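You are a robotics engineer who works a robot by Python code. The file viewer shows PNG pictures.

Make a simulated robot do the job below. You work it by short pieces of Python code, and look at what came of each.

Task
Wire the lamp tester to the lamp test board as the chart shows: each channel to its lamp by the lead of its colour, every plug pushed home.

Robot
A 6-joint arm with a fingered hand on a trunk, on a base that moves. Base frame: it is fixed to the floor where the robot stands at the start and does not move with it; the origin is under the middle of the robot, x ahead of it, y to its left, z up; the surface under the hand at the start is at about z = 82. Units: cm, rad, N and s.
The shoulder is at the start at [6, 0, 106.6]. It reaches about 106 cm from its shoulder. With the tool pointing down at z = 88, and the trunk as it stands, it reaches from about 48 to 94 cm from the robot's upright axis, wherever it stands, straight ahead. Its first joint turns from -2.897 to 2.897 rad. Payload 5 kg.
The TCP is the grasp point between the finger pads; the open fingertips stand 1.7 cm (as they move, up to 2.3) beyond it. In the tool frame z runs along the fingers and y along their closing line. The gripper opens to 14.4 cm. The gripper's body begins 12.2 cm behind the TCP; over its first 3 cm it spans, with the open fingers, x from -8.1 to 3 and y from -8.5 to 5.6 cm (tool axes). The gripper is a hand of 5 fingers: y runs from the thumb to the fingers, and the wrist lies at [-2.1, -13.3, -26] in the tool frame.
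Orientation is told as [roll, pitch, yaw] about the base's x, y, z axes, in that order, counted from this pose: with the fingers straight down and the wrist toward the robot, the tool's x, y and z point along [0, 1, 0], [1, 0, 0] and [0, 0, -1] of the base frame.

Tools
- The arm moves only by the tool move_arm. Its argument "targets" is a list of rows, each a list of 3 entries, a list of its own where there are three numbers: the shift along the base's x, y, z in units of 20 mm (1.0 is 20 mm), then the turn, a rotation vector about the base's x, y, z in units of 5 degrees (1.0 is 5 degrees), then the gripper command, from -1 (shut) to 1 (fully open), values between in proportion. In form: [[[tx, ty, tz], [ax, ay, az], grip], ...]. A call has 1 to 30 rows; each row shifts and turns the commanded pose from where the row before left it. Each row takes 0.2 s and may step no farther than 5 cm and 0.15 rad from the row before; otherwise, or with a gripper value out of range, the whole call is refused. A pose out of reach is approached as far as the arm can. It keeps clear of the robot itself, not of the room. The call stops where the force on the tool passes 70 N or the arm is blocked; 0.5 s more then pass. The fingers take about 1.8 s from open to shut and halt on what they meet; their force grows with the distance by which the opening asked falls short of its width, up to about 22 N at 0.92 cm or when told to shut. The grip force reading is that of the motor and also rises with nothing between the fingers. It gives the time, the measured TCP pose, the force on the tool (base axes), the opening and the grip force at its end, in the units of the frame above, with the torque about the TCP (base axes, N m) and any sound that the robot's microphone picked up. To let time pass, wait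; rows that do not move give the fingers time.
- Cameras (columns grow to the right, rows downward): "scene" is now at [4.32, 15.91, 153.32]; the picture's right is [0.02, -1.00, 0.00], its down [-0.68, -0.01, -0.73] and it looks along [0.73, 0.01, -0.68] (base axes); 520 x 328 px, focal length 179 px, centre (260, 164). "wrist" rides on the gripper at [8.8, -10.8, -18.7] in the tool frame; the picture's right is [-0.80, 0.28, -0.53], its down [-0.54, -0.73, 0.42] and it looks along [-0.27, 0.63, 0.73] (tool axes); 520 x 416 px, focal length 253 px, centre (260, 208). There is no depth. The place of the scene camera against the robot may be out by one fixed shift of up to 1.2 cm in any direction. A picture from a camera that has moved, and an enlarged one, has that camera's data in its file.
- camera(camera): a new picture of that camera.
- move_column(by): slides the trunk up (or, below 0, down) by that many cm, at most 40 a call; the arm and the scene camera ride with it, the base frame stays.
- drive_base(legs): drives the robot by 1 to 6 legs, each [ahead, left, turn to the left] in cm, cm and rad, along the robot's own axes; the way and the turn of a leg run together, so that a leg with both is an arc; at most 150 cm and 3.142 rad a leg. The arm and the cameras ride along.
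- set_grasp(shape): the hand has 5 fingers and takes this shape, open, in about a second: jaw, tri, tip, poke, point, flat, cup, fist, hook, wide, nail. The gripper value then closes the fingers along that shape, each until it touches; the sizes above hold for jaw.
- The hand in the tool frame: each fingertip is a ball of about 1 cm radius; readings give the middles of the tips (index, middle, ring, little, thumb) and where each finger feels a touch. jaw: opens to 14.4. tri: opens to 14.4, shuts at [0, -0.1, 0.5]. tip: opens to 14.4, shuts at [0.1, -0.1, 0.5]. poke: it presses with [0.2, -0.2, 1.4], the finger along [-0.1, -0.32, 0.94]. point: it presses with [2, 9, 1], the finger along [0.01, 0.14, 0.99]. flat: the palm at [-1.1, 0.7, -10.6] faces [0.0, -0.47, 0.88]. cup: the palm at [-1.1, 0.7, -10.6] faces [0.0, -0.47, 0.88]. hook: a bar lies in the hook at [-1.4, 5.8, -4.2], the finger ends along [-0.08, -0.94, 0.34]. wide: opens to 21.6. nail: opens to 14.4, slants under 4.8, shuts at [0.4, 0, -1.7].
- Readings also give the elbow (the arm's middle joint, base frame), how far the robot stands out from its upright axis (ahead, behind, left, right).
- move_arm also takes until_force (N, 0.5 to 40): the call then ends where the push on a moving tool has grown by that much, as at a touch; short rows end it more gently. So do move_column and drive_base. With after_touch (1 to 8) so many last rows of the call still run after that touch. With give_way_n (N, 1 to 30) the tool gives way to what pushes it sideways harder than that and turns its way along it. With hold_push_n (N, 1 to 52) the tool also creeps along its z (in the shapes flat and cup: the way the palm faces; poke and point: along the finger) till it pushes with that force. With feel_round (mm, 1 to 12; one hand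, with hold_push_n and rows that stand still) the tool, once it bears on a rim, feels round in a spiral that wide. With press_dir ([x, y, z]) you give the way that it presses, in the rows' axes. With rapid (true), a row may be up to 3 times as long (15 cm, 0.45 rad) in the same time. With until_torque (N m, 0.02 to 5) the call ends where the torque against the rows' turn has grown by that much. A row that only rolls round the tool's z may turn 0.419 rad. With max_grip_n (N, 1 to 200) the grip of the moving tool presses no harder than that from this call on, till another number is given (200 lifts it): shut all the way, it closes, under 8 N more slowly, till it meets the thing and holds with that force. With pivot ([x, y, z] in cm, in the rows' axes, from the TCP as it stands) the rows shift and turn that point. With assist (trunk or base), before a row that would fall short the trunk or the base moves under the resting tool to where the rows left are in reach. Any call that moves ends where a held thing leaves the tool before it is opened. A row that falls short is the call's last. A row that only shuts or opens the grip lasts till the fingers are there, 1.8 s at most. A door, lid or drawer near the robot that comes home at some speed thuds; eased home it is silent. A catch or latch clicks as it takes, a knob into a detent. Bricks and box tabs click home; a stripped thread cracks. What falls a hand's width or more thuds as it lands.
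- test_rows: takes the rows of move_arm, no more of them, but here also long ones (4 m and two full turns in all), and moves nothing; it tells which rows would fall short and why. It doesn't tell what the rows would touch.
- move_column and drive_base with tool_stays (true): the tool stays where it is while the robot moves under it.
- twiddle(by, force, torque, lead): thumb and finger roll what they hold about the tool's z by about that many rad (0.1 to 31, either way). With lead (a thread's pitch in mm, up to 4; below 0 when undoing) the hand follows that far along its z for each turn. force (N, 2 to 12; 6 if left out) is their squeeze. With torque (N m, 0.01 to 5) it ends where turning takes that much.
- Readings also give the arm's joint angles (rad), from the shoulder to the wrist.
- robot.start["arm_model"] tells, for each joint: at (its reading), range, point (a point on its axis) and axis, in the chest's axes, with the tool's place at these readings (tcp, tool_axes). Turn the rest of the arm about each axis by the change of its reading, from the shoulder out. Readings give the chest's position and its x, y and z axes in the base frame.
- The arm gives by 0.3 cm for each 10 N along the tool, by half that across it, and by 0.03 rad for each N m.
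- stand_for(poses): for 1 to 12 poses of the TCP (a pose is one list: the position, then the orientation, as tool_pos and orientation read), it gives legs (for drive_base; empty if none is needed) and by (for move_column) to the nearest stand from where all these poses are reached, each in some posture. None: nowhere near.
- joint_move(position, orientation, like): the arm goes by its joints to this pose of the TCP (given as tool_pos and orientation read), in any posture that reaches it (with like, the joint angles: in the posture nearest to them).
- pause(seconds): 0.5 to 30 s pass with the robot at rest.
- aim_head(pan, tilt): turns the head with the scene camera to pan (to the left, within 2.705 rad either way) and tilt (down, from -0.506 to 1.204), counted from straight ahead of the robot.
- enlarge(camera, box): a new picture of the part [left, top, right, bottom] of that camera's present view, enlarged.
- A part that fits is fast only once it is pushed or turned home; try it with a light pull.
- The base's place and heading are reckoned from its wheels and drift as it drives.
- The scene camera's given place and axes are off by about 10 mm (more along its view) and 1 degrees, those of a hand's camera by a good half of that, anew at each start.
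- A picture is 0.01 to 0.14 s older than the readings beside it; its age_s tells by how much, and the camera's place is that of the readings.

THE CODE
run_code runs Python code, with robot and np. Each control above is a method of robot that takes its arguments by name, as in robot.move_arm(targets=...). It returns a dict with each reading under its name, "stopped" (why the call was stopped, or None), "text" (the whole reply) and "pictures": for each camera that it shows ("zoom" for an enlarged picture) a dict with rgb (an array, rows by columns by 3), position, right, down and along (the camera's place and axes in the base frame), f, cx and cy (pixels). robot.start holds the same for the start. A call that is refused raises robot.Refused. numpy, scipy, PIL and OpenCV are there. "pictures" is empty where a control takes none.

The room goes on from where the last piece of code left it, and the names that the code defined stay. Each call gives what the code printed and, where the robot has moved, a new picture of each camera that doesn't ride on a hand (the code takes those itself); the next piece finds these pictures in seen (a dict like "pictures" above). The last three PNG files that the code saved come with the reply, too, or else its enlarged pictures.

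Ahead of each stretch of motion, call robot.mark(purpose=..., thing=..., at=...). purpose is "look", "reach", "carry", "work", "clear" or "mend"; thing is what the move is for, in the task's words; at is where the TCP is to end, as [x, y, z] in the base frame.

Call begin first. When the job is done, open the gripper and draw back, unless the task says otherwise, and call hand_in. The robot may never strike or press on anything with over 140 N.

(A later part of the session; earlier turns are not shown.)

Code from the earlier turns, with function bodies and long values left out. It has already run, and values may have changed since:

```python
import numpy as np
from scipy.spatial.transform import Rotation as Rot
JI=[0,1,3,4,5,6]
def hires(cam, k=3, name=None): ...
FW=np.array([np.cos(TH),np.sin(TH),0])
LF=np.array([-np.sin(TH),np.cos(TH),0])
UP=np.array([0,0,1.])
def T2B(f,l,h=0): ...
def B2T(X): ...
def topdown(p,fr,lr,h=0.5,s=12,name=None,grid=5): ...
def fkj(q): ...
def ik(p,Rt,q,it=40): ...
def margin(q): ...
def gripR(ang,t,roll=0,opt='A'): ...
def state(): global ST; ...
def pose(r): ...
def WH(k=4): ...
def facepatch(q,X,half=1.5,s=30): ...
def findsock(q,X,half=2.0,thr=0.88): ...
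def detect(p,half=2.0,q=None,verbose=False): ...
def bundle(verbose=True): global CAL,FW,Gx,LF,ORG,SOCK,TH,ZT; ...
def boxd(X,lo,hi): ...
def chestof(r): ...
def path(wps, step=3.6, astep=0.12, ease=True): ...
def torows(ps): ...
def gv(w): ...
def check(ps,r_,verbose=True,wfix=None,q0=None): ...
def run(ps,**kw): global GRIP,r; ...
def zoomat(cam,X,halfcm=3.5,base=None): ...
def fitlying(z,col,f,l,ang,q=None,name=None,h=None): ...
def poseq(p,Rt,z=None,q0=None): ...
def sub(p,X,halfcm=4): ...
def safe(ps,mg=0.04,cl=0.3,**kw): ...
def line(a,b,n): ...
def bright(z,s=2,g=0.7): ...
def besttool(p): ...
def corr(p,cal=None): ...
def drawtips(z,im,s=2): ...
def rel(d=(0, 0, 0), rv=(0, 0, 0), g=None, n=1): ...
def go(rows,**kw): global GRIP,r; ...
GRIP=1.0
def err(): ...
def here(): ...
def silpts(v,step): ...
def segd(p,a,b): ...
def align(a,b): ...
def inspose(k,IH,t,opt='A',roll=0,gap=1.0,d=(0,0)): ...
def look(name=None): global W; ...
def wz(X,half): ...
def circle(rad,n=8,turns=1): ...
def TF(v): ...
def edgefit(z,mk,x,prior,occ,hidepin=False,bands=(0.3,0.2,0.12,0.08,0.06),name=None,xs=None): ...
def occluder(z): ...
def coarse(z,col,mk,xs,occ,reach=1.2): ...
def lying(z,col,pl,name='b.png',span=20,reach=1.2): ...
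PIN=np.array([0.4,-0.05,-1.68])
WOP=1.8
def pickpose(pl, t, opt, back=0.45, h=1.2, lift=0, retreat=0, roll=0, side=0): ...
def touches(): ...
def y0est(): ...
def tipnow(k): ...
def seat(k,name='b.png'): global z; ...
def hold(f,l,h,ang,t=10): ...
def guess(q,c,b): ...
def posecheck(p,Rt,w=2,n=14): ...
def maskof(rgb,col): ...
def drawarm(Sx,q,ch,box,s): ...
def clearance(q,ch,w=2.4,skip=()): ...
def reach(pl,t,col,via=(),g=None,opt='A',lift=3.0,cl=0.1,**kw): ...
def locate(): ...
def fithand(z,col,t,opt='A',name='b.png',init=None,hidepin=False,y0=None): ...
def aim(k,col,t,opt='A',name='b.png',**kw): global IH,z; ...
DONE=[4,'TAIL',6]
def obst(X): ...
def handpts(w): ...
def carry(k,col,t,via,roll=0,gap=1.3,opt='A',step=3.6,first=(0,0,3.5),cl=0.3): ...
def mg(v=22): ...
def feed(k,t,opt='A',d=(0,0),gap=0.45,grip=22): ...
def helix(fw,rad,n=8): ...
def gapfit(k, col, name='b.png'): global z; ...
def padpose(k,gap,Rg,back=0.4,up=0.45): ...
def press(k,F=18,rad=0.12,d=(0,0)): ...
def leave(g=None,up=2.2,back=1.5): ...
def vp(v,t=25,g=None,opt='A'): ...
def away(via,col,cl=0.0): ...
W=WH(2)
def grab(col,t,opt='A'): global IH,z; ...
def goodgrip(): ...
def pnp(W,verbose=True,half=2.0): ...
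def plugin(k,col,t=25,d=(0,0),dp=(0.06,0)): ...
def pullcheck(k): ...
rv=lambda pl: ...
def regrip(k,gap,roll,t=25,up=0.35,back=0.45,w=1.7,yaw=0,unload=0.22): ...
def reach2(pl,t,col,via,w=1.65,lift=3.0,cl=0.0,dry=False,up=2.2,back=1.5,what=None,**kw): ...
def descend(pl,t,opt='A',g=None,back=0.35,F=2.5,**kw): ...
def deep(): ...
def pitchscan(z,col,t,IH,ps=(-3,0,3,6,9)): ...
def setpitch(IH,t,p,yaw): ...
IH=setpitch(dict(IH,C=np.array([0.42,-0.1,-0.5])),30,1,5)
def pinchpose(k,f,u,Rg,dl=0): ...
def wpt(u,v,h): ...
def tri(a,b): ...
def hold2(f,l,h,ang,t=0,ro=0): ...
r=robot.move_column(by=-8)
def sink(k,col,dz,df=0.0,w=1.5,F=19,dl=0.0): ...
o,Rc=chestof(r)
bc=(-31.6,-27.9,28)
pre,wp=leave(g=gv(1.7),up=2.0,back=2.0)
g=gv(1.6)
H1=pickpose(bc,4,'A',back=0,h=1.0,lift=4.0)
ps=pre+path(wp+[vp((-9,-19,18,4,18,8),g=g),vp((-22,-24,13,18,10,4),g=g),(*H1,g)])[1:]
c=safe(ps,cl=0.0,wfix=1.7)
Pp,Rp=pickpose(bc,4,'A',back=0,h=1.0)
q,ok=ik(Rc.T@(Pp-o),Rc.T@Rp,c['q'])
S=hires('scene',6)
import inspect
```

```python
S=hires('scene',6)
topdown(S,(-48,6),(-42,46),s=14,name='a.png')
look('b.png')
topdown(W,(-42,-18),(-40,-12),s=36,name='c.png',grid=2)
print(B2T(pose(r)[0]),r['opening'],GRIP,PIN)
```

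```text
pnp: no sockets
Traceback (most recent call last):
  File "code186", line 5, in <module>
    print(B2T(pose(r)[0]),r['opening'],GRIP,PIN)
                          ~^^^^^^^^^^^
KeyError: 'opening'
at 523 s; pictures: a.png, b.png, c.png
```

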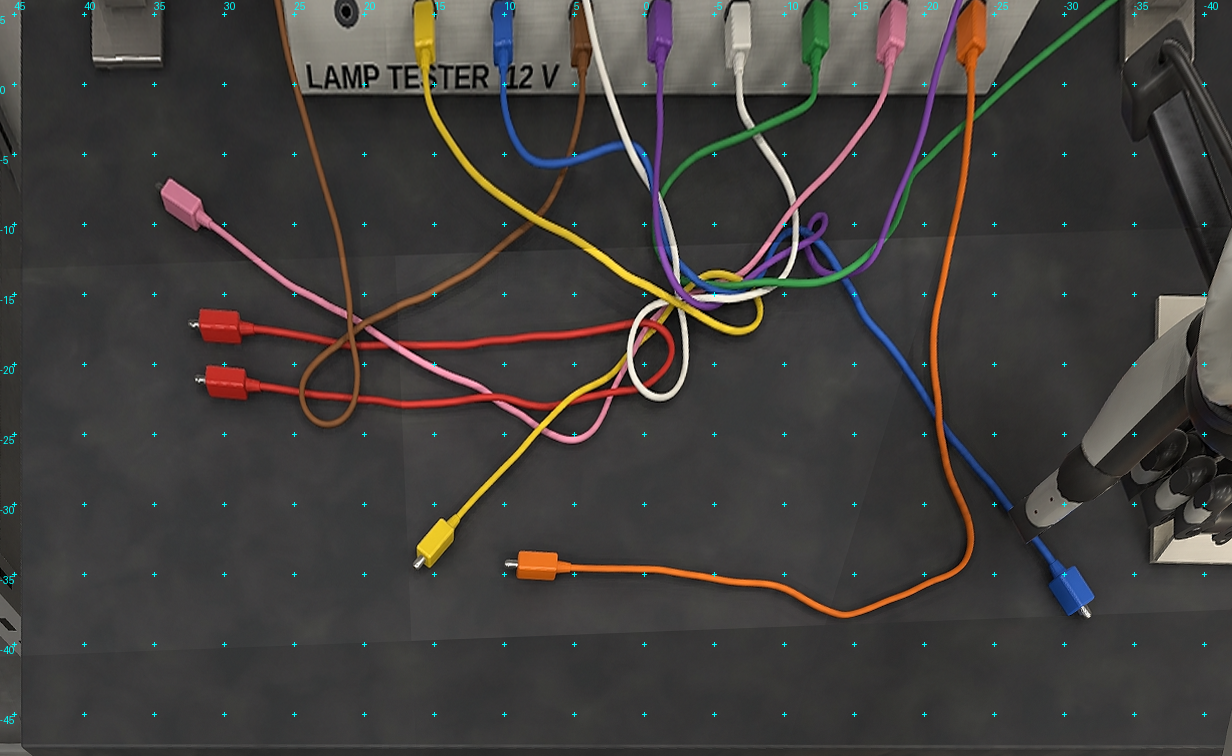

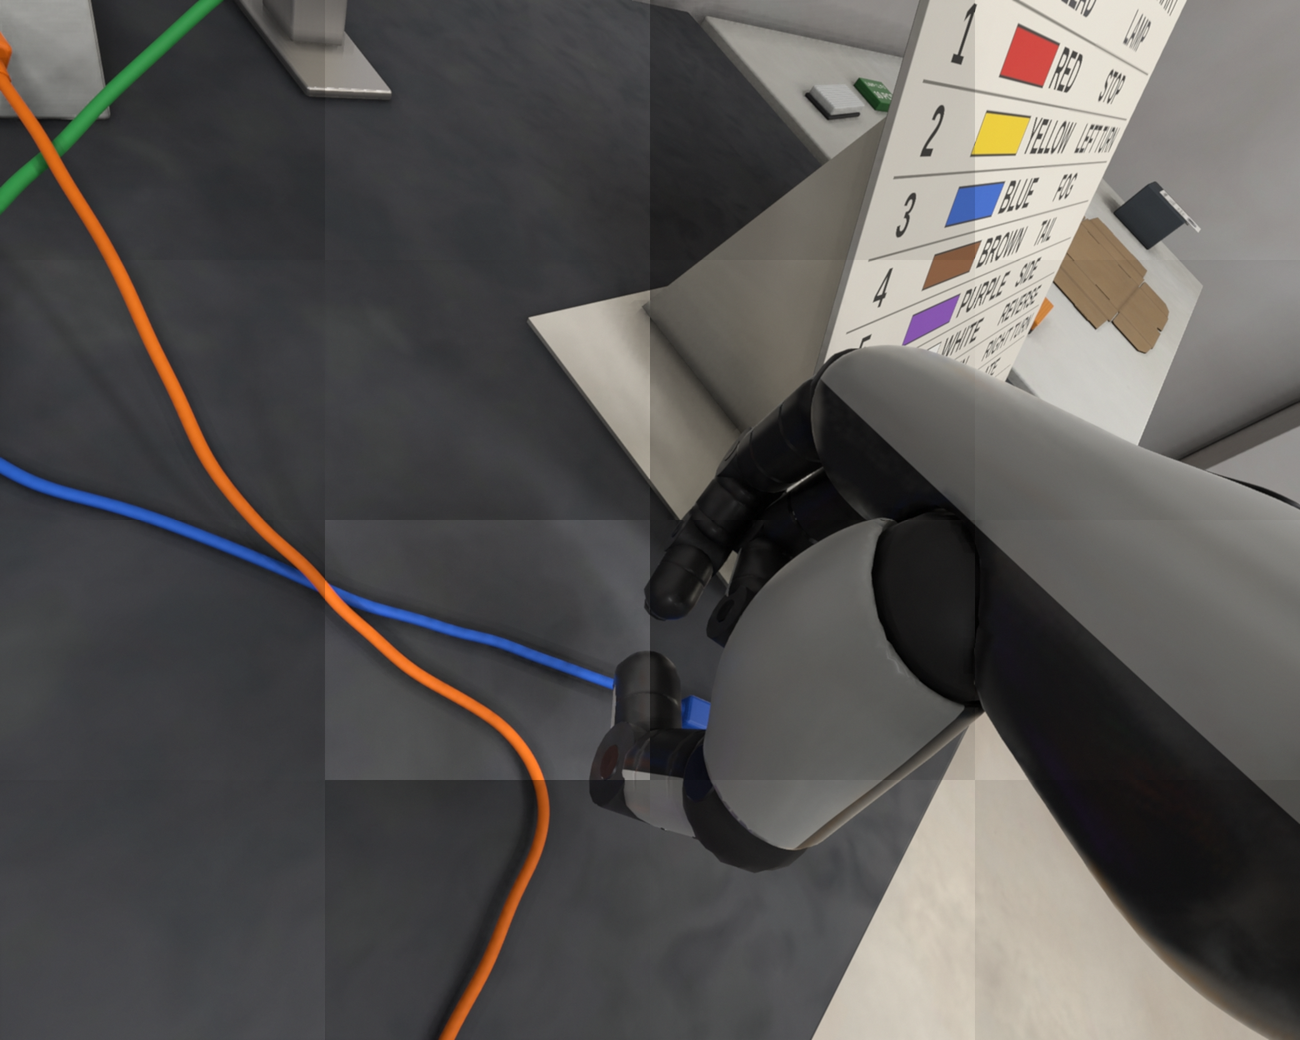

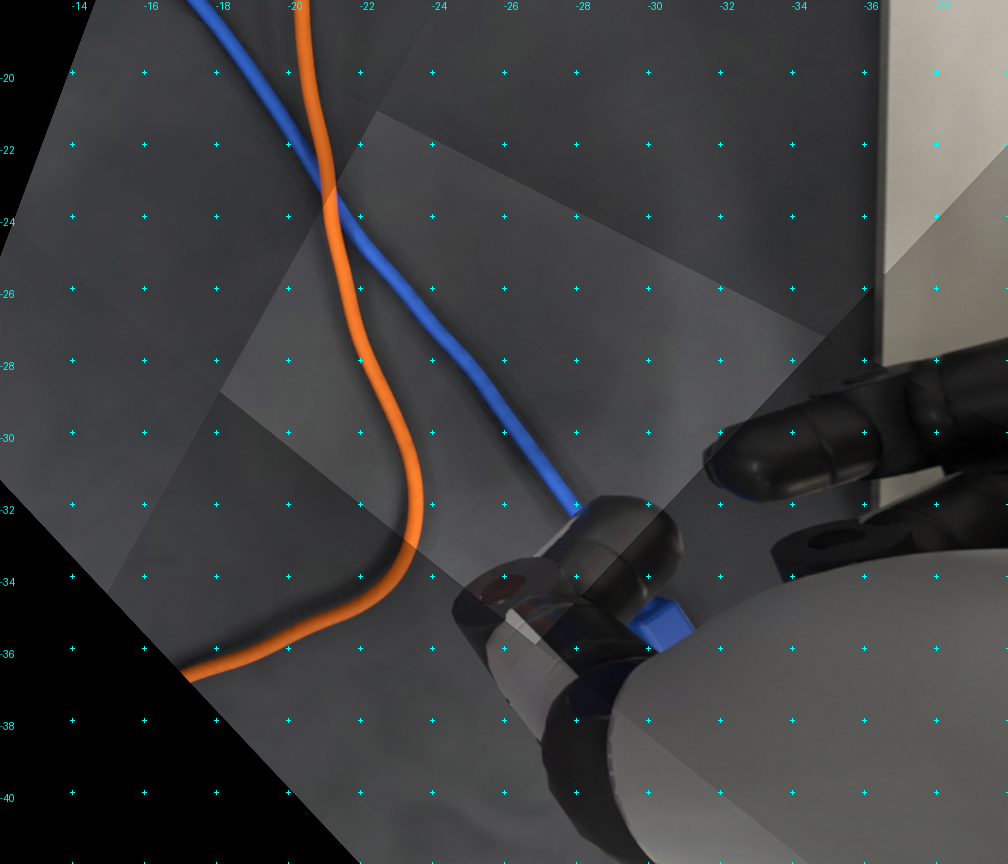

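```python
descend((-31.45,-27.55,31),4,g=gv(1.6),back=0,h=0.95,roll=1,F=4)
z=zoomat('wrist',pose(r)[0],4);bright(z,1.5).save('a.png')
print([k for k in r.keys()])
```

```text
rows 10 ik True margin 0.25 maxdq 0.04 min|q6| 0.49 end [ 0.56 -0.13  2.31 -0.7   0.49  0.85] clear [(0.4, 'table', 'idip'), (2.0, 'chart', 'ipip'), (2.0, 'table', 'mdip'), (2.3, 'table', 'mpip')]
t 525.7 pos [65.21, -5.1, 81.4] ori [0.065, 0.015, -0.886] F [-0.2, -0.3, 1.0] T [0.0, 0.0, 0.01] w 1.75 gf 0.0 stop stopped in row 9: the force on the tool changed by as much as was asked; the commanded pose now lies on the row's line, as far along as the tool got
  table frame [-31.65 -27.85  -0.73] miss [ 0.05 -0.14  0.68] [-5.  2. -4.] q [0.562, -0.136, 0.0, 2.302, -0.691, 0.51, 0.822]
  pinch [-31.41 -27.69   0.98] touches [(0, array([-30.3 , -28.54,  -0.25]))] [0.31, 1.93, -1.59] [0.33, -1.96, -1.83]
['stopped', 'text', 'clock', 'tool_pos', 'orientation', 'contact_force', 'wrist_torque', 'gripper_width', 'grasp_force', 'shape', 'fingertips', 'touch', 'joint angles', 'elbow', "joints allow a turn about the tool's z of", 'trunk travel left (down, up)', 'robot x, y, heading', 'stands out', 'chest position', 'chest axes', 'head pan, tilt', 'stopped in row 9', 'pictures']
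at 526 s; pictures: scene, a.png
```

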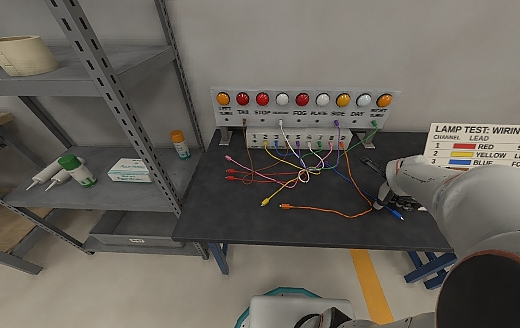

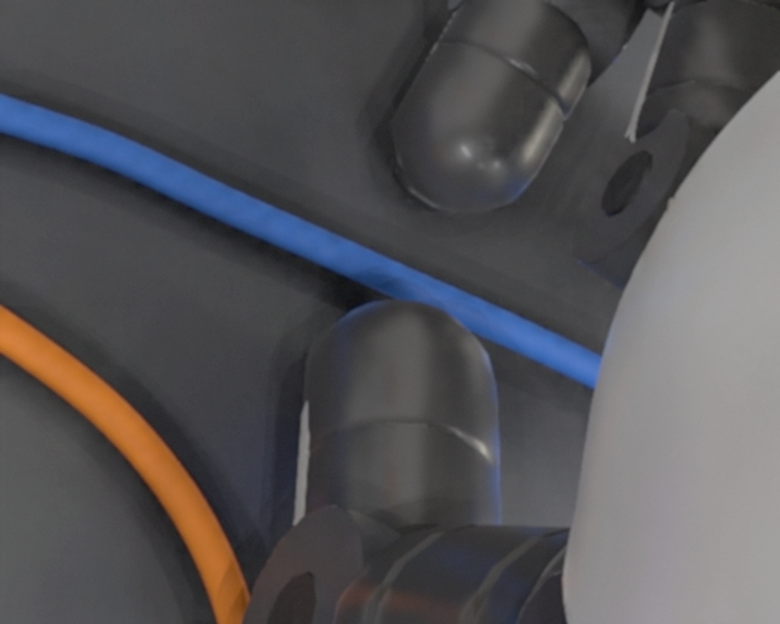

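```python
go(rel(g=-1,n=3),max_grip_n=mg(12));print(touches(),r['gripper_width'],r['grasp_force'])
z=zoomat('wrist',pose(r)[0],4);bright(z,1.5).save('a.png')
P,R=pose(r)
for ea,ro in ((-50,0),(-65,0),(-80,0),(-65,8),(-80,8)):
  for t in (4,10):
    wp=[(P,R,-1),(P+UP*3,R,-1),hold2(-30.5,-24,7.5,10,t,0),hold2(-28.5,-16,7,-30,t,ro/2),hold2(-26.5,-10,4,ea,t,ro),hold2(-26.5,-10.5,1.3,ea,t,ro)]
    print(ea,ro,t,end=' ');c=check(path(wp),r,wfix=0.7)
```

```text
t 527.4 pos [65.17, -5.03, 81.52] ori [0.065, 0.015, -0.886] F [0.1, 0.2, 1.3] T [-0.02, -0.01, -0.01] w 0.0 gf 11.9 stop None
  pinch [-31.44 -27.61   1.1 ] tips [0.63, 0.73, -1.53] [0.32, -1.14, -1.64] touch [[0.81, 0.55, -0.53], None, None, None, None] ['mean force: [0.05, -0.15, 1.23]']
[(0, array([-30.73, -27.86,  -0.03]))] 0.0 11.9
-50 0 4 rows 15 ik True margin 0.26 maxdq 0.17 min|q6| 0.52 end [-0.02  0.32  1.76 -1.04  1.91  2.  ] clear [(1.2, 'table', 'idip'), (2.8, 'table', 'mdip'), (3.0, 'chart', 'imcp'), (3.1, 'chart', 'ipip')]
-50 0 10 rows 15 ik True margin 0.26 maxdq 0.18 min|q6| 0.52 end [-0.06  0.29  1.81 -1.07  1.84  2.14] clear [(1.2, 'table', 'idip'), (2.8, 'table', 'mdip'), (3.0, 'chart', 'imcp'), (3.1, 'chart', 'ipip')]
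-65 0 4 rows 17 ik True margin 0.26 maxdq 0.17 min|q6| 0.52 end [ 0.02  0.39  1.65 -1.01  2.05  2.09] clear [(1.2, 'table', 'idip'), (2.8, 'table', 'mdip'), (3.0, 'chart', 'imcp'), (3.1, 'chart', 'ipip')]
-65 0 10 rows 17 ik True margin 0.26 maxdq 0.18 min|q6| 0.52 end [-0.02  0.37  1.7  -1.04  2.    2.22] clear [(1.2, 'table', 'idip'), (2.8, 'table', 'mdip'), (3.0, 'chart', 'imcp'), (3.1, 'chart', 'ipip')]
-80 0 4 rows 19 ik True margin 0.26 maxdq 0.17 min|q6| 0.52 end [ 0.07  0.45  1.57 -0.96  2.17  2.2 ] clear [(1.2, 'table', 'idip'), (2.8, 'table', 'mdip'), (3.0, 'chart', 'imcp'), (3.1, 'chart', 'ipip')]
-80 0 10 rows 19 ik True margin 0.26 maxdq 0.18 min|q6| 0.52 end [ 0.03  0.44  1.59 -1.    2.13  2.31] clear [(1.2, 'table', 'idip'), (2.8, 'table', 'mdip'), (3.0, 'chart', 'imcp'), (3.1, 'chart', 'ipip')]
-65 8 4 rows 17 ik True margin 0.26 maxdq 0.17 min|q6| 0.52 end [ 0.05  0.3   1.75 -0.87  1.86  2.17] clear [(0.9, 'table', 'idip'), (2.8, 'table', 'mdip'), (3.0, 'chart', 'imcp'), (3.0, 'table', 'mpip')]
-65 8 10 rows 17 ik True margin 0.26 maxdq 0.18 min|q6| 0.52 end [ 0.01  0.27  1.79 -0.91  1.81  2.31] clear [(0.9, 'table', 'idip'), (2.7, 'table', 'mdip'), (2.8, 'table', 'mpip'), (2.8, 'table', 'rpip')]
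-80 8 4 rows 19 ik True margin 0.26 maxdq 0.17 min|q6| 0.52 end [ 0.09  0.35  1.68 -0.81  1.95  2.32] clear [(0.9, 'table', 'idip'), (2.8, 'table', 'mdip'), (3.0, 'chart', 'imcp'), (3.0, 'table', 'mpip')]
-80 8 10 rows 19 ik True margin 0.26 maxdq 0.19 min|q6| 0.52 end [ 0.04  0.34  1.7  -0.86  1.92  2.44] clear [(0.9, 'table', 'idip'), (2.7, 'table', 'mdip'), (2.8, 'table', 'mpip'), (2.8, 'table', 'rpip')]
at 527 s; pictures: scene, a.png
```

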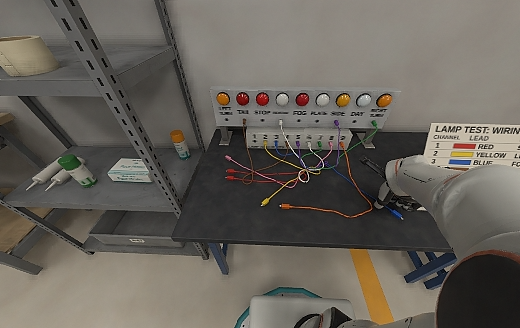

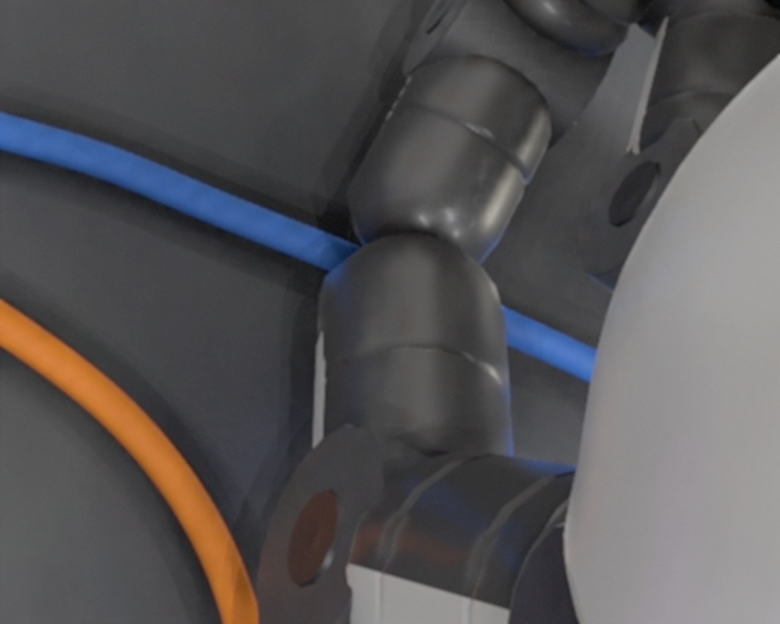

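```python
P,R=pose(r)
wp=[(P,R,-1),(P+UP*2.5,R,-1),hold2(-30.6,-25.5,7.0,18,4,0)]
ps=path(wp,step=1.6);safe(ps,wfix=0.7)
robot.mark(purpose='carry',thing='end of the blue lead to a free spot',at=hold2(-26.5,-10.5,1.3,-65,4,0)[0].tolist())
run(ps);look('a.png')
S=hires('scene',6);topdown(S,(-48,6),(-42,20),s=14,name='b.png')
```

```text
rows 6 ik True margin 0.26 maxdq 0.11 min|q6| 0.52 end [ 0.41 -0.2   2.21 -0.89  0.87  1.06] clear [(1.2, 'table', 'idip'), (2.8, 'table', 'mdip'), (3.0, 'chart', 'imcp'), (3.1, 'chart', 'ipip')]
t 529.7 pos [65.58, -2.81, 87.23] ori [0.072, 0.005, -1.106] F [-0.1, 0.9, -0.8] T [0.0, 0.01, 0.0] w 0.0 gf 12.2 stop None
  table frame [-30.95 -25.64   5.1 ] miss [-0.09 -0.02 -0.19] [5. 0. 3.] q [0.419, -0.197, 0.0, 2.211, -0.878, 0.857, 1.052]
pnp: no sockets
at 530 s; pictures: scene, a.png, b.png
```

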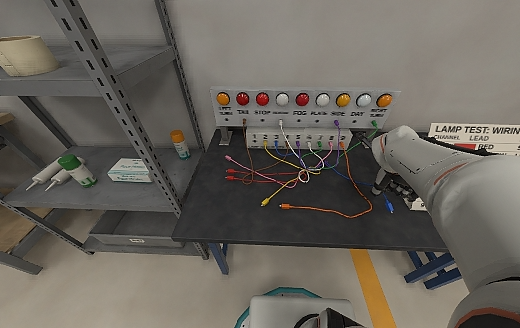

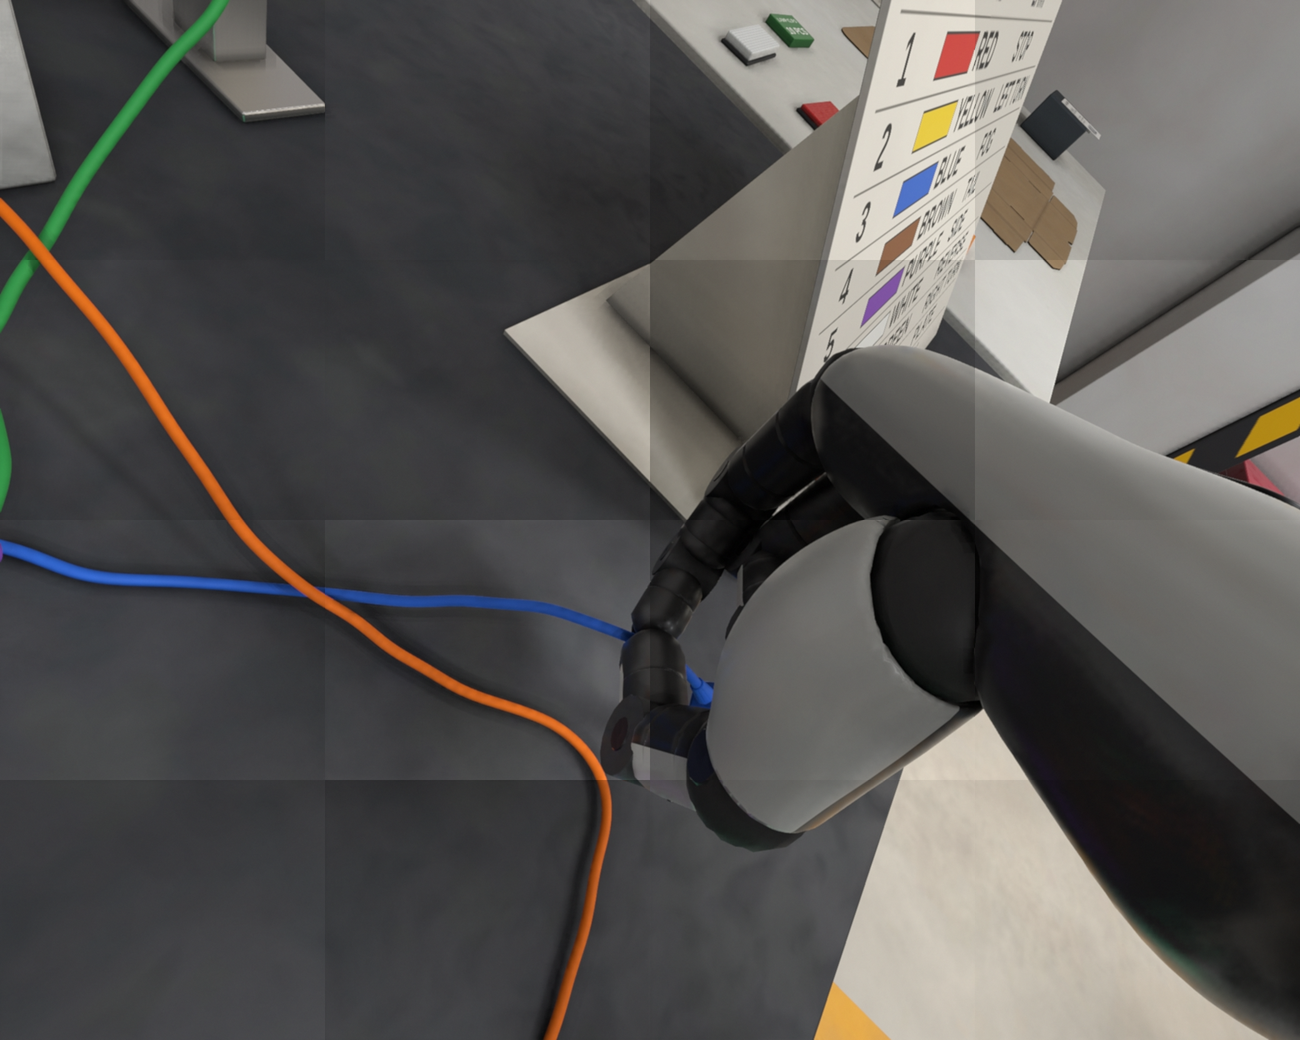

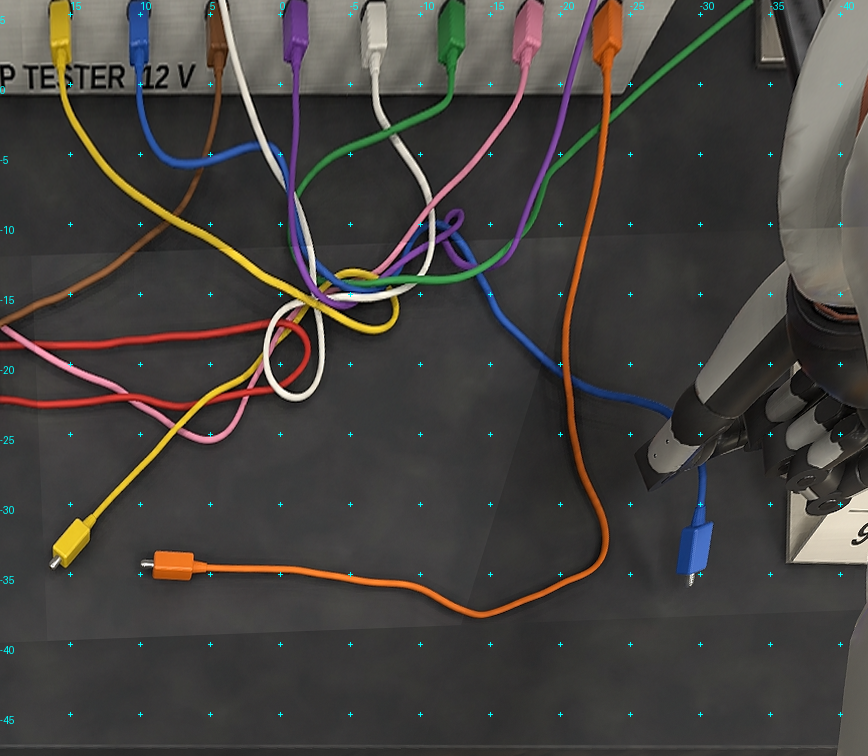

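```python
P,R=pose(r)
wp=[(P,R,-1),hold2(-30.0,-20,9.0,-5,4,0),hold2(-29.5,-12,8.5,-45,4,0),hold2(-28.8,-6.5,6.0,-72,4,0),hold2(-27.6,-8.5,3.2,-75,4,0),hold2(-26.8,-11.0,1.6,-75,4,0)]
ps=path(wp,step=2.4);safe(ps,wfix=0.7)
run(ps);look('a.png')
S=hires('scene',6);topdown(S,(-48,6),(-42,20),s=14,name='b.png')
```

```text
rows 17 ik True margin 0.36 maxdq 0.16 min|q6| 0.86 end [ 0.07  0.42  1.6  -0.98  2.13  2.15] clear [(1.8, 'table', 'idip'), (3.3, 'table', 'mdip'), (3.7, 'table', 'mpip'), (3.9, 'table', 'rdip')]
t 534.1 pos [67.48, 12.54, 82.15] ori [0.065, -0.007, -2.733] F [0.0, -0.1, 0.1] T [-0.03, -0.03, 0.0] w 0.0 gf 12.1 stop None
  table frame [-26.81 -10.74   0.02] miss [0.11 0.02 0.13] [ 2.  8. -1.] q [0.068, 0.426, 0.0, 1.595, -0.99, 2.145, 2.138]
pnp: no sockets
at 534 s; pictures: scene, a.png, b.png
```

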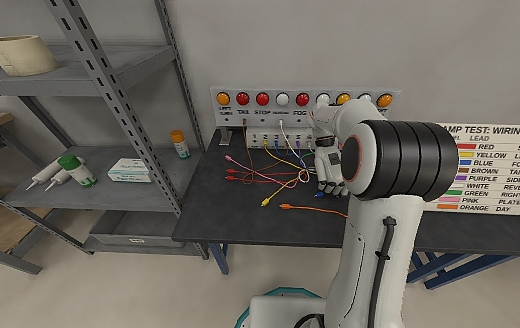

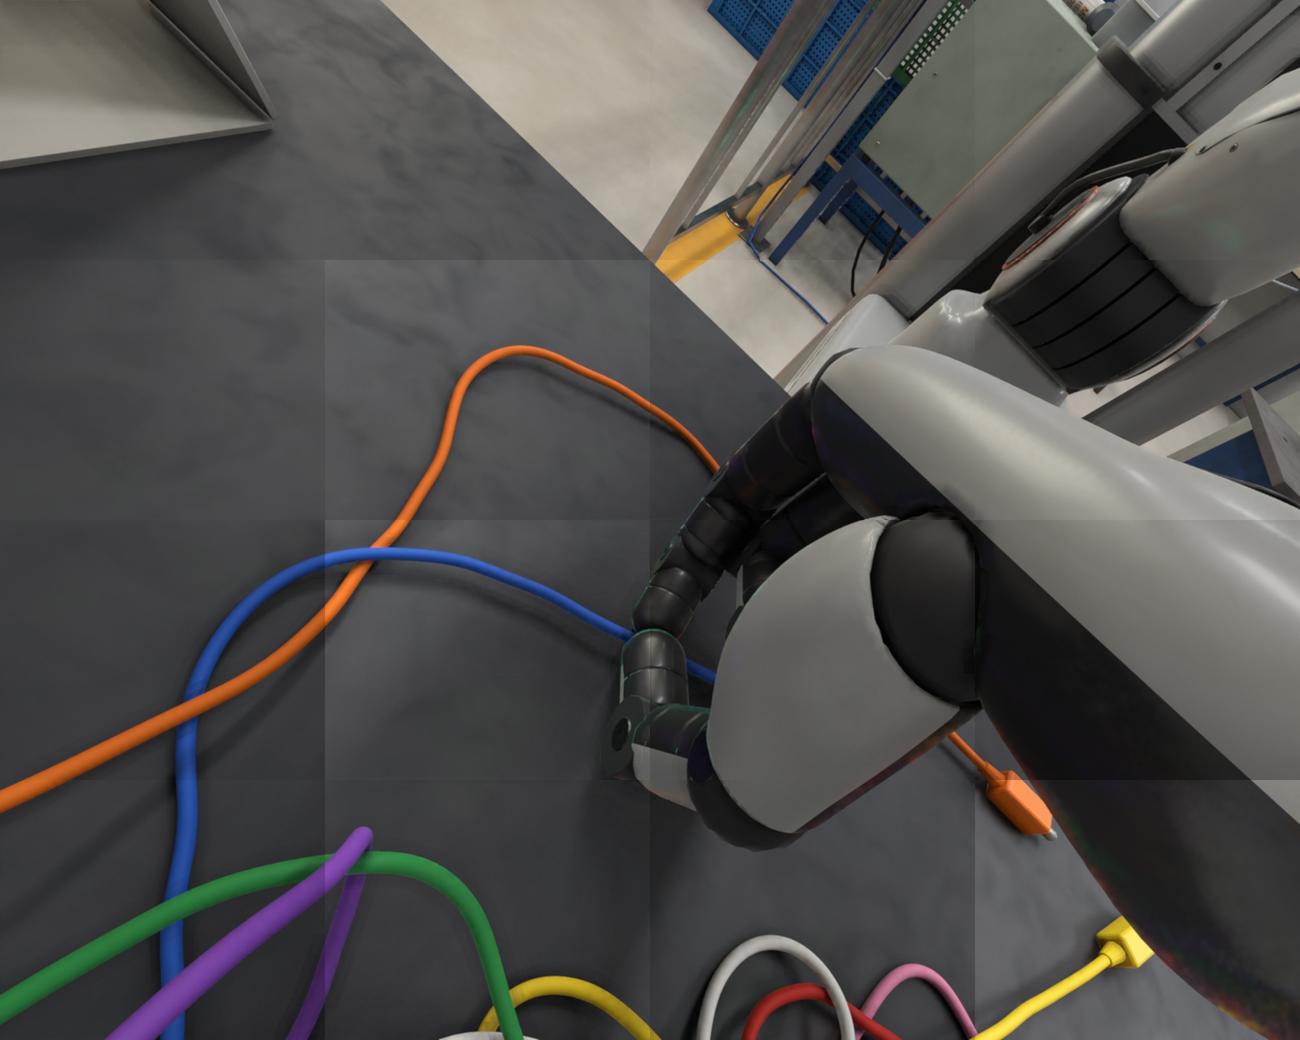

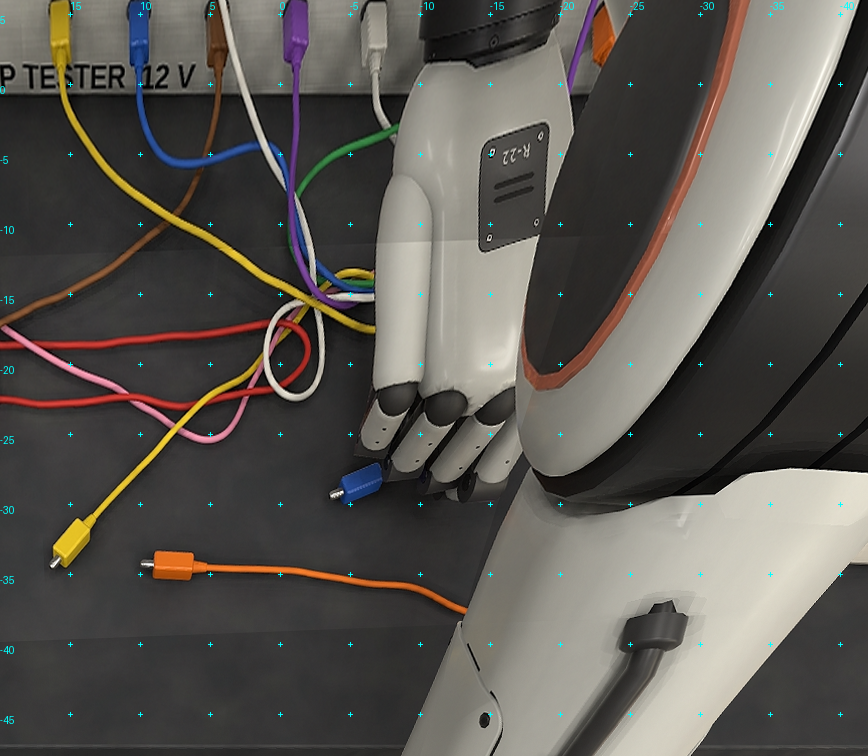

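```python
z=zoomat('scene',T2B(-28.1,-5.8,0.6),4)
try: pl=lying(z,'blue',(-28.1,-5.8,113),span=20,reach=1.5)
except Exception as e: print(e);pl=(-28.1,-5.8,113)
for t,ro in ((22,0),(22,4),(25,0),(18,4)):
  for via in ([(-26,-9,7,-30,4,4),(-25,-7,8,20,5,8),(-26,-6,8,70,10,8)],[(-26,-9,7,-30,4,0),(-25,-7,8,20,10,0),(-26,-6,8,70,18,2)]):
    print(t,ro,end=' ');reach2(pl,t,'blue',via,w=1.3,dry=True,up=2.5,back=0,roll=ro)
```

```text
blue lies at [-28.57  -5.71] angle 112.0 [112, 6, 24] rms 0.009
22 0 rows 29 ik True margin 0.40 maxdq 0.30 min|q6| 0.82 end [ 0.55  0.02  2.13  0.53  1.22 -1.62] clear [(1.9, 'table', 'idip'), (3.4, 'table', 'mdip'), (3.8, 'table', 'mpip'), (4.1, 'table', 'rdip')]
22 0 rows 29 ik True margin 0.28 maxdq 0.38 min|q6| 0.63 end [ 0.55  0.02  2.13  0.53  1.22 -1.62] clear [(1.9, 'table', 'idip'), (3.4, 'table', 'mdip'), (3.8, 'table', 'mpip'), (4.1, 'table', 'rdip')]
22 4 rows 28 ik True margin 0.41 maxdq 0.31 min|q6| 0.83 end [ 0.52  0.03  2.09  0.45  1.23 -1.52] clear [(1.9, 'table', 'idip'), (3.4, 'table', 'mdip'), (3.8, 'table', 'mpip'), (4.1, 'table', 'rdip')]
22 4 rows 28 ik True margin 0.28 maxdq 0.40 min|q6| 0.63 end [ 0.52  0.03  2.09  0.45  1.23 -1.52] clear [(1.9, 'table', 'idip'), (3.4, 'table', 'mdip'), (3.8, 'table', 'mpip'), (4.1, 'table', 'rdip')]
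25 0 rows 29 ik True margin 0.41 maxdq 0.30 min|q6| 0.82 end [ 0.57  0.05  2.11  0.53  1.28 -1.63] clear [(1.9, 'table', 'idip'), (3.4, 'table', 'mdip'), (3.8, 'table', 'mpip'), (4.1, 'table', 'rdip')]
25 0 rows 29 ik True margin 0.28 maxdq 0.38 min|q6| 0.63 end [ 0.57  0.05  2.11  0.53  1.28 -1.63] clear [(1.9, 'table', 'idip'), (3.4, 'table', 'mdip'), (3.8, 'table', 'mpip'), (4.1, 'table', 'rdip')]
18 4 rows 28 ik True margin 0.41 maxdq 0.29 min|q6| 0.83 end [ 0.5  -0.01  2.11  0.44  1.16 -1.5 ] clear [(1.9, 'table', 'idip'), (3.4, 'table', 'mdip'), (3.8, 'table', 'mpip'), (4.1, 'table', 'rdip')]
18 4 rows 28 ik True margin 0.28 maxdq 0.40 min|q6| 0.63 end [ 0.5  -0.01  2.11  0.44  1.16 -1.5 ] clear [(1.9, 'table', 'idip'), (3.4, 'table', 'mdip'), (3.8, 'table', 'mpip'), (4.1, 'table', 'rdip')]
at 534 s; pictures: b.png
```

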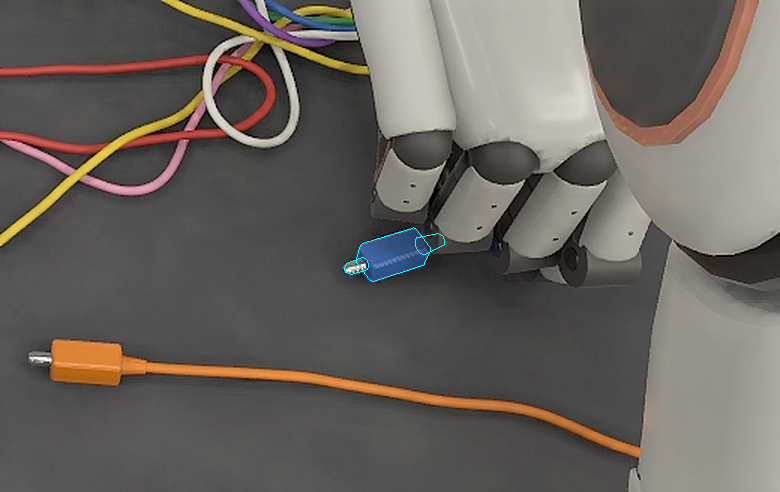

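```python
reach2(pl,23,'blue',[(-26,-9,6.5,-30,4,4),(-25.5,-7,7,20,5,8),(-26.5,-6,6.5,70,10,8)],w=1.8,up=2.5,back=0,roll=2)
pl=lying(zoomat('wrist',T2B(pl[0],pl[1],0.6),4),'blue',pl,span=25,reach=2)
```

```text
rows 29 ik True margin 0.37 maxdq 0.31 min|q6| 0.78 end [ 0.55  0.04  2.1   0.49  1.24 -1.57] clear [(1.9, 'table', 'idip'), (3.4, 'table', 'mdip'), (3.8, 'table', 'mpip'), (4.1, 'table', 'rdip')]
t 541.0 pos [65.13, 16.99, 84.59] ori [0.4, 0.04, 0.53] F [0.9, 0.0, -0.4] T [0.01, 0.01, 0.03] w 2.03 gf 0.1 stop None
  table frame [-28.48  -5.99   2.46] miss [ 0.06 -0.12 -0.03] [-4.  4. -2.] q [0.546, 0.04, 0.0, 2.096, 0.485, 1.248, -1.566]
pnp [1, 'FOG', 'PLATE'] shift [-0.    0.    0.05] rot [-0.8 -0.6  0.4] rms 0.74
blue lies at [-29.11  -5.89] angle 89.5 [47, 0, 25] rms 0.021
at 541 s; pictures: scene, a.png, b.png
```

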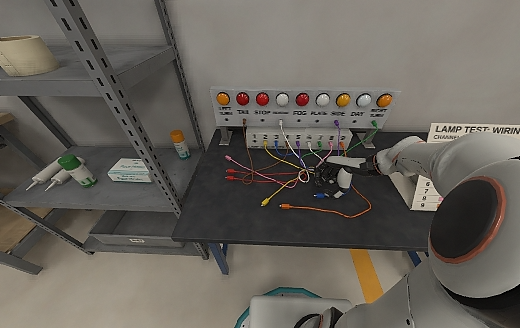

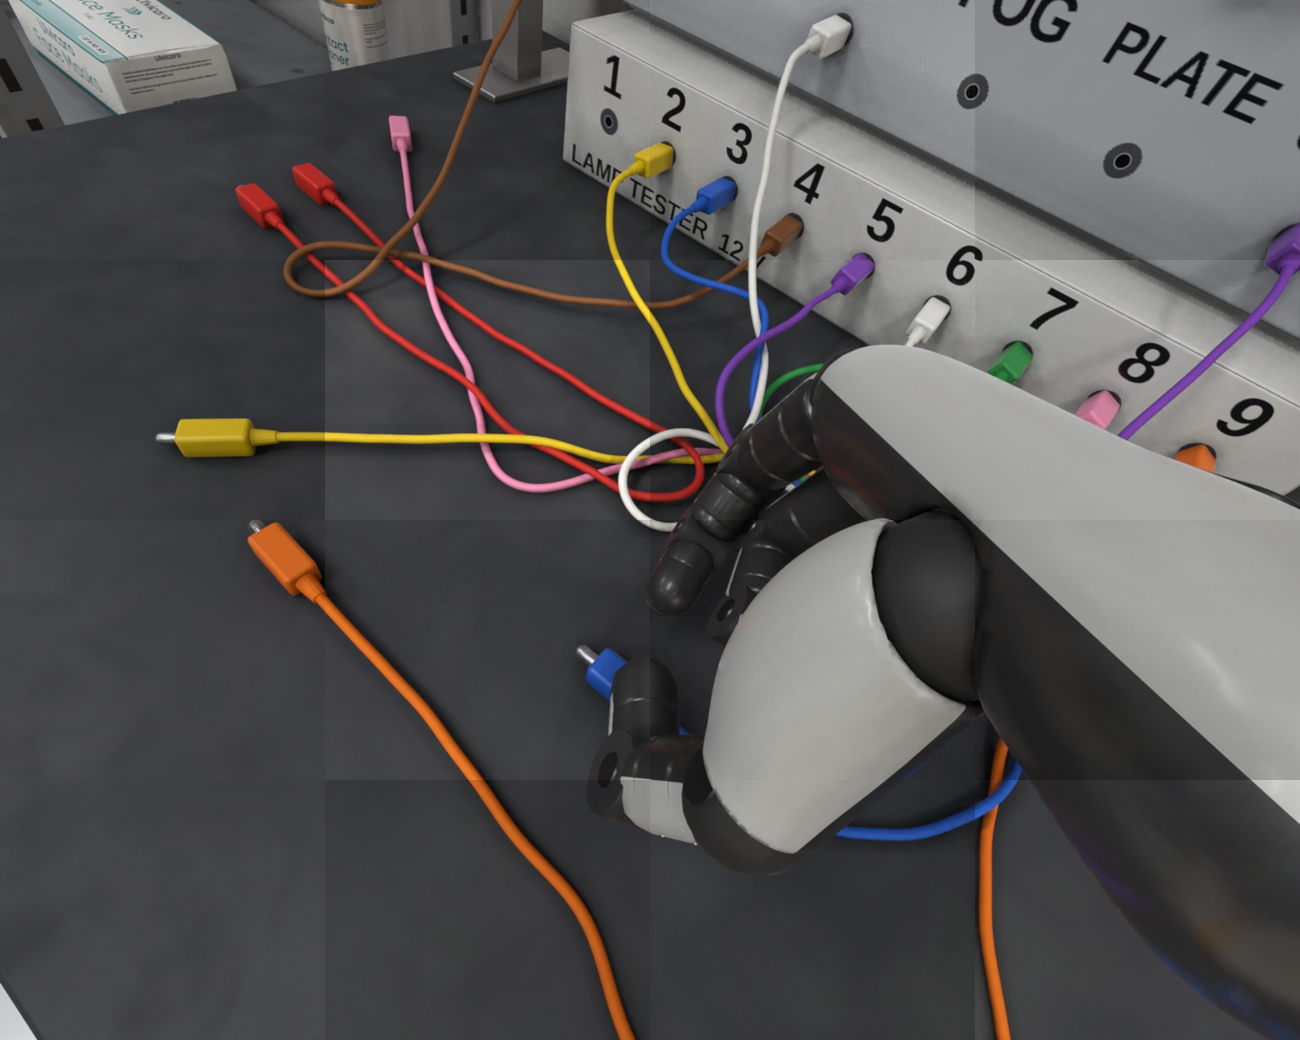

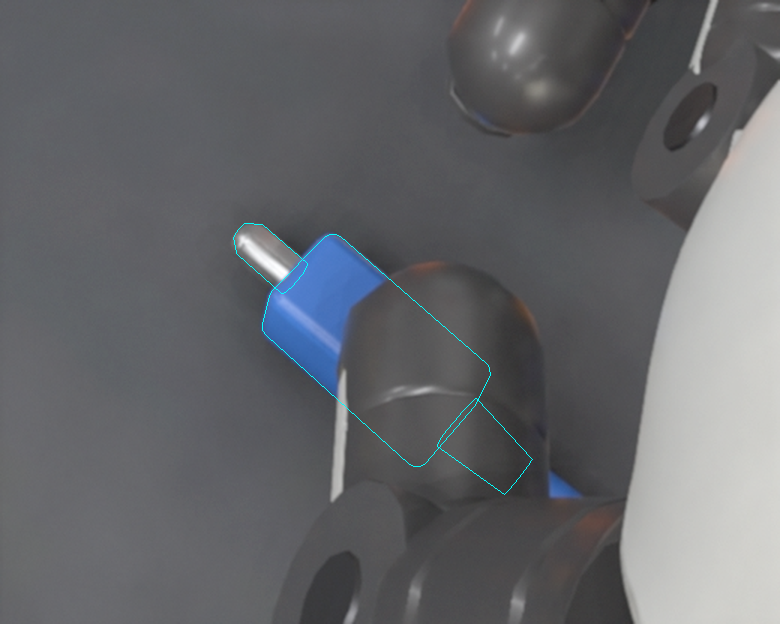

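```python
plw=pl
pls=lying(zoomat('scene',T2B(pl[0],pl[1],0.6),4),'blue',pl,span=15,reach=1.2,name='a.png')
for t,ro in ((23,2),(25,2),(23,5)):
    g=gv(2.0)
    A1=(*pickpose(pl,t,'A',back=0.45,lift=1.3,roll=ro),g);A3=(*pickpose(pl,t,'A',back=0.45,lift=-0.1,roll=ro),g)
    check(line(here(),A1,4)+line(A1,A3,3)[1:],r,wfix=2)
print(WOP)
```

```text
blue lies at [-29.22  -5.69] angle 91.2 [118, 26, 28] rms 0.011
rows 7 ik True margin 0.22 maxdq 0.09 min|q6| 0.87 end [ 0.54 -0.11  2.35  0.74  0.87 -1.3 ] clear [(1.0, 'table', 'idip'), (1.7, 'table', 'rpip'), (1.9, 'table', 'rdip'), (2.0, 'table', 'mdip')]
rows 7 ik True margin 0.23 maxdq 0.08 min|q6| 0.90 end [ 0.56 -0.09  2.34  0.76  0.9  -1.32] clear [(1.0, 'table', 'idip'), (1.6, 'table', 'rpip'), (1.7, 'table', 'rdip'), (1.8, 'table', 'lpip')]
rows 7 ik True margin 0.26 maxdq 0.11 min|q6| 0.88 end [ 0.53 -0.09  2.31  0.65  0.88 -1.2 ] clear [(0.8, 'table', 'idip'), (1.6, 'table', 'rpip'), (1.9, 'table', 'lpip'), (1.9, 'table', 'rdip')]
1.8
at 541 s; pictures: a.png
```

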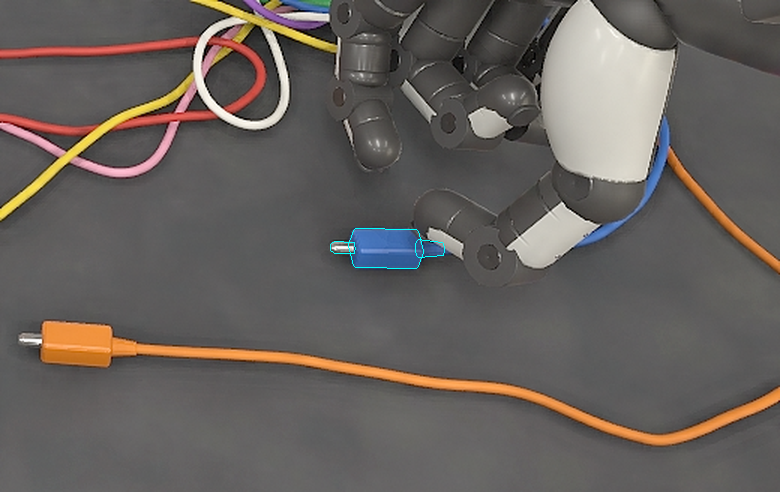

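```python
def descend(pl,t,opt='A',g=None,back=0.35,F=2.5,**kw):
    g=gv(WOP) if g is None else g
    A1=(*pickpose(pl,t,opt,back=back,lift=1.5,**kw),g);A2=(*pickpose(pl,t,opt,back=back,lift=0.45,**kw),g);A3=(*pickpose(pl,t,opt,back=back,lift=-0.65,**kw),g)
    H=here();n=max(2,int(np.ceil(Rot.from_matrix(A1[1]@H[1].T).magnitude()/0.1)),int(np.ceil(np.linalg.norm(A1[0]-H[0])/1.2)))
    ps=line(H,A1,n)+line(A1,A2,2)[1:]+line(A2,A3,6)[1:]
    c=check(ps,r,wfix=2);assert c['ok'] and c['margin']>0.03
    run(ps,until_force=F);P,R=pose(r);print('  pinch',B2T(P+R@PIN),'touches',touches(),r['fingertips'][0],r['fingertips'][4])
pl=(-29.14,-5.85,90.5)
descend(pl,23,back=0.45,F=4,roll=2,g=gv(1.9));print(deep())
z=zoomat('wrist',pose(r)[0],3.5);bright(z,1.5).save('a.png')
```

```text
rows 12 ik True margin 0.22 maxdq 0.08 min|q6| 0.87 end [ 0.54 -0.09  2.34  0.75  0.87 -1.33] clear [(0.4, 'table', 'idip'), (1.2, 'table', 'rpip'), (1.4, 'table', 'rdip'), (1.5, 'table', 'lpip')]
t 543.9 pos [64.04, 16.87, 81.49] ori [0.407, 0.037, 0.163] F [0.1, 0.0, 0.6] T [-0.03, -0.05, 0.0] w 1.96 gf 0.0 stop stopped in row 12: the force on the tool changed by as much as was asked; the commanded pose now lies on the row's line, as far along as the tool got
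  table frame [-29.58  -5.95  -0.64] miss [-0.43 -0.    0.52] [5. 3. 7.] q [0.555, -0.103, 0.0, 2.337, 0.728, 0.901, -1.326]
  pinch [-29.56  -6.25   1.06] touches [(0, array([-28.01,  -6.48,  -0.15]))] [0.38, 2.04, -1.66] [0.28, -2.12, -1.62]
1.0642357020896895
at 544 s; pictures: scene, a.png
```

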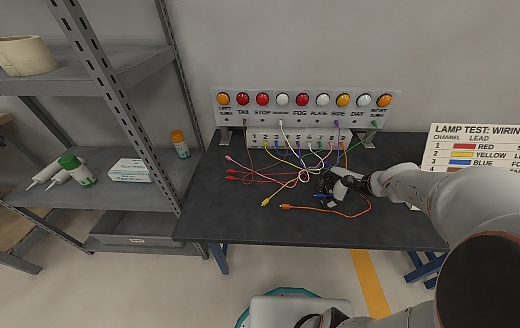

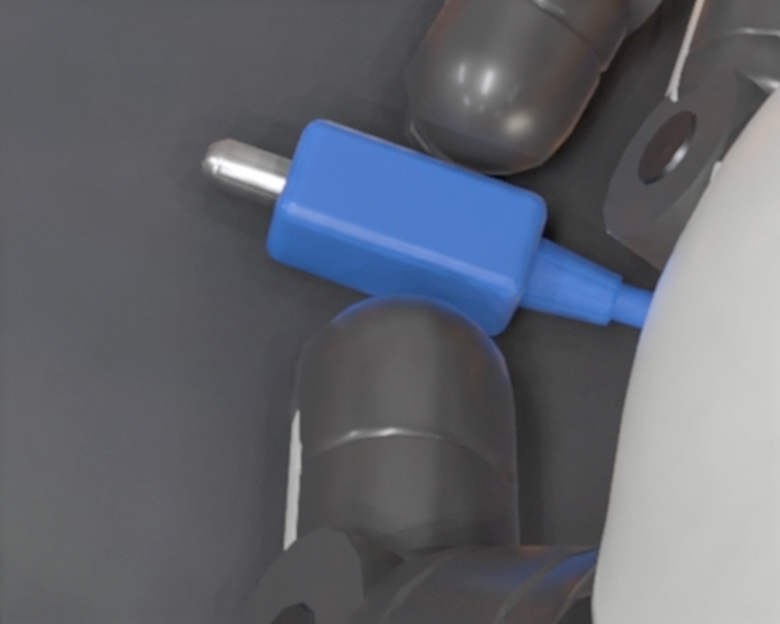

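```python
grab('blue',23)
print(r['gripper_width'],r['grasp_force'])
def drycarry(k,t,via,roll,gap,first=(0,0,3.5),step=3.6,opt='A'):
    P,R=pose(r);A=inspose(k,IH,t,opt,roll=roll,gap=gap)
    wp=[(P,R,-1),(P+FW*first[0]+LF*first[1]+UP*first[2],R,-1)]+[(T2B(*v[:3]),gripR(np.radians(v[3]),np.radians(v[4] if len(v)>4 else t),np.radians(v[5] if len(v)>5 else 0),opt),-1) for v in via]+[(A[0]-FW*2.5+UP*1.0,A[1],-1),(*A,-1)]
    ps=path(wp,step=step);c=check(ps,r,wfix=0.7)
    o,Rc=chestof(r);qe=ik(Rc.T@(A[0]+FW*(gap+0.95)-o),Rc.T@A[1],c['q'])[0];print('    at home: closed',clearance(qe,(o,Rc),0.7)[:2],'open',clearance(qe,(o,Rc),1.6)[:2],'margin %.2f'%margin(qe))
    return ps
for via in ([(-26,-7,10,65,15,12),(-19,-5,15,30,15,15),(-10,-2,15,8,22,10)],[(-26,-7,10,65,20,6),(-19,-5,15,30,22,8),(-10,-2,15,8,23,8)]):
    drycarry('FOG',23,via,8,2.3)
```

```text
t 545.6 pos [64.05, 16.87, 81.49] ori [0.407, 0.037, 0.163] F [-0.5, 0.0, 0.1] T [0.02, 0.01, 0.0] w 0.84 gf 22.1 stop None
  pinch [-29.55  -6.25   1.06] tips [0.5, 1.47, -1.62] [0.31, -1.42, -1.9] touch [[0.09, 0.69, -1.25], None, None, None, [0.09, -0.6, -1.4]] ['mean force: [0.02, 0.05, -0.01]']
  touches [(0, array([-28.83,  -6.35,   0.52])), (4, array([-30.11,  -6.43,   0.7 ]))]
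in hand: centre [ 0.6   0.07 -0.98] tip [2.69 0.03 0.01] roll,pitch,yaw [2.1 2.5 1. ] [50, 27, 34] rms 0.021
0.84 22.1
rows 18 ik True margin 0.22 maxdq 0.28 min|q6| 0.90 end [-0.17  0.45  1.3  -1.04  1.4   1.73] clear [(1.0, 'table', 'idip'), (1.7, 'table', 'rpip'), (1.8, 'table', 'rdip'), (2.0, 'table', 'lpip')]
    at home: closed [(0.9, 'board', 'itip'), (1.0, 'board', 'ttip')] open [(0.9, 'board', 'itip'), (1.0, 'board', 'ttip')] margin 1.11
rows 18 ik True margin 0.22 maxdq 0.27 min|q6| 0.79 end [-0.17  0.45  1.3  -1.04  1.4   1.73] clear [(1.0, 'table', 'idip'), (1.7, 'table', 'rpip'), (1.8, 'table', 'rdip'), (2.0, 'table', 'lpip')]
    at home: closed [(0.9, 'board', 'itip'), (1.0, 'board', 'ttip')] open [(0.9, 'board', 'itip'), (1.0, 'board', 'ttip')] margin 1.11
at 546 s; pictures: scene, b.png
```

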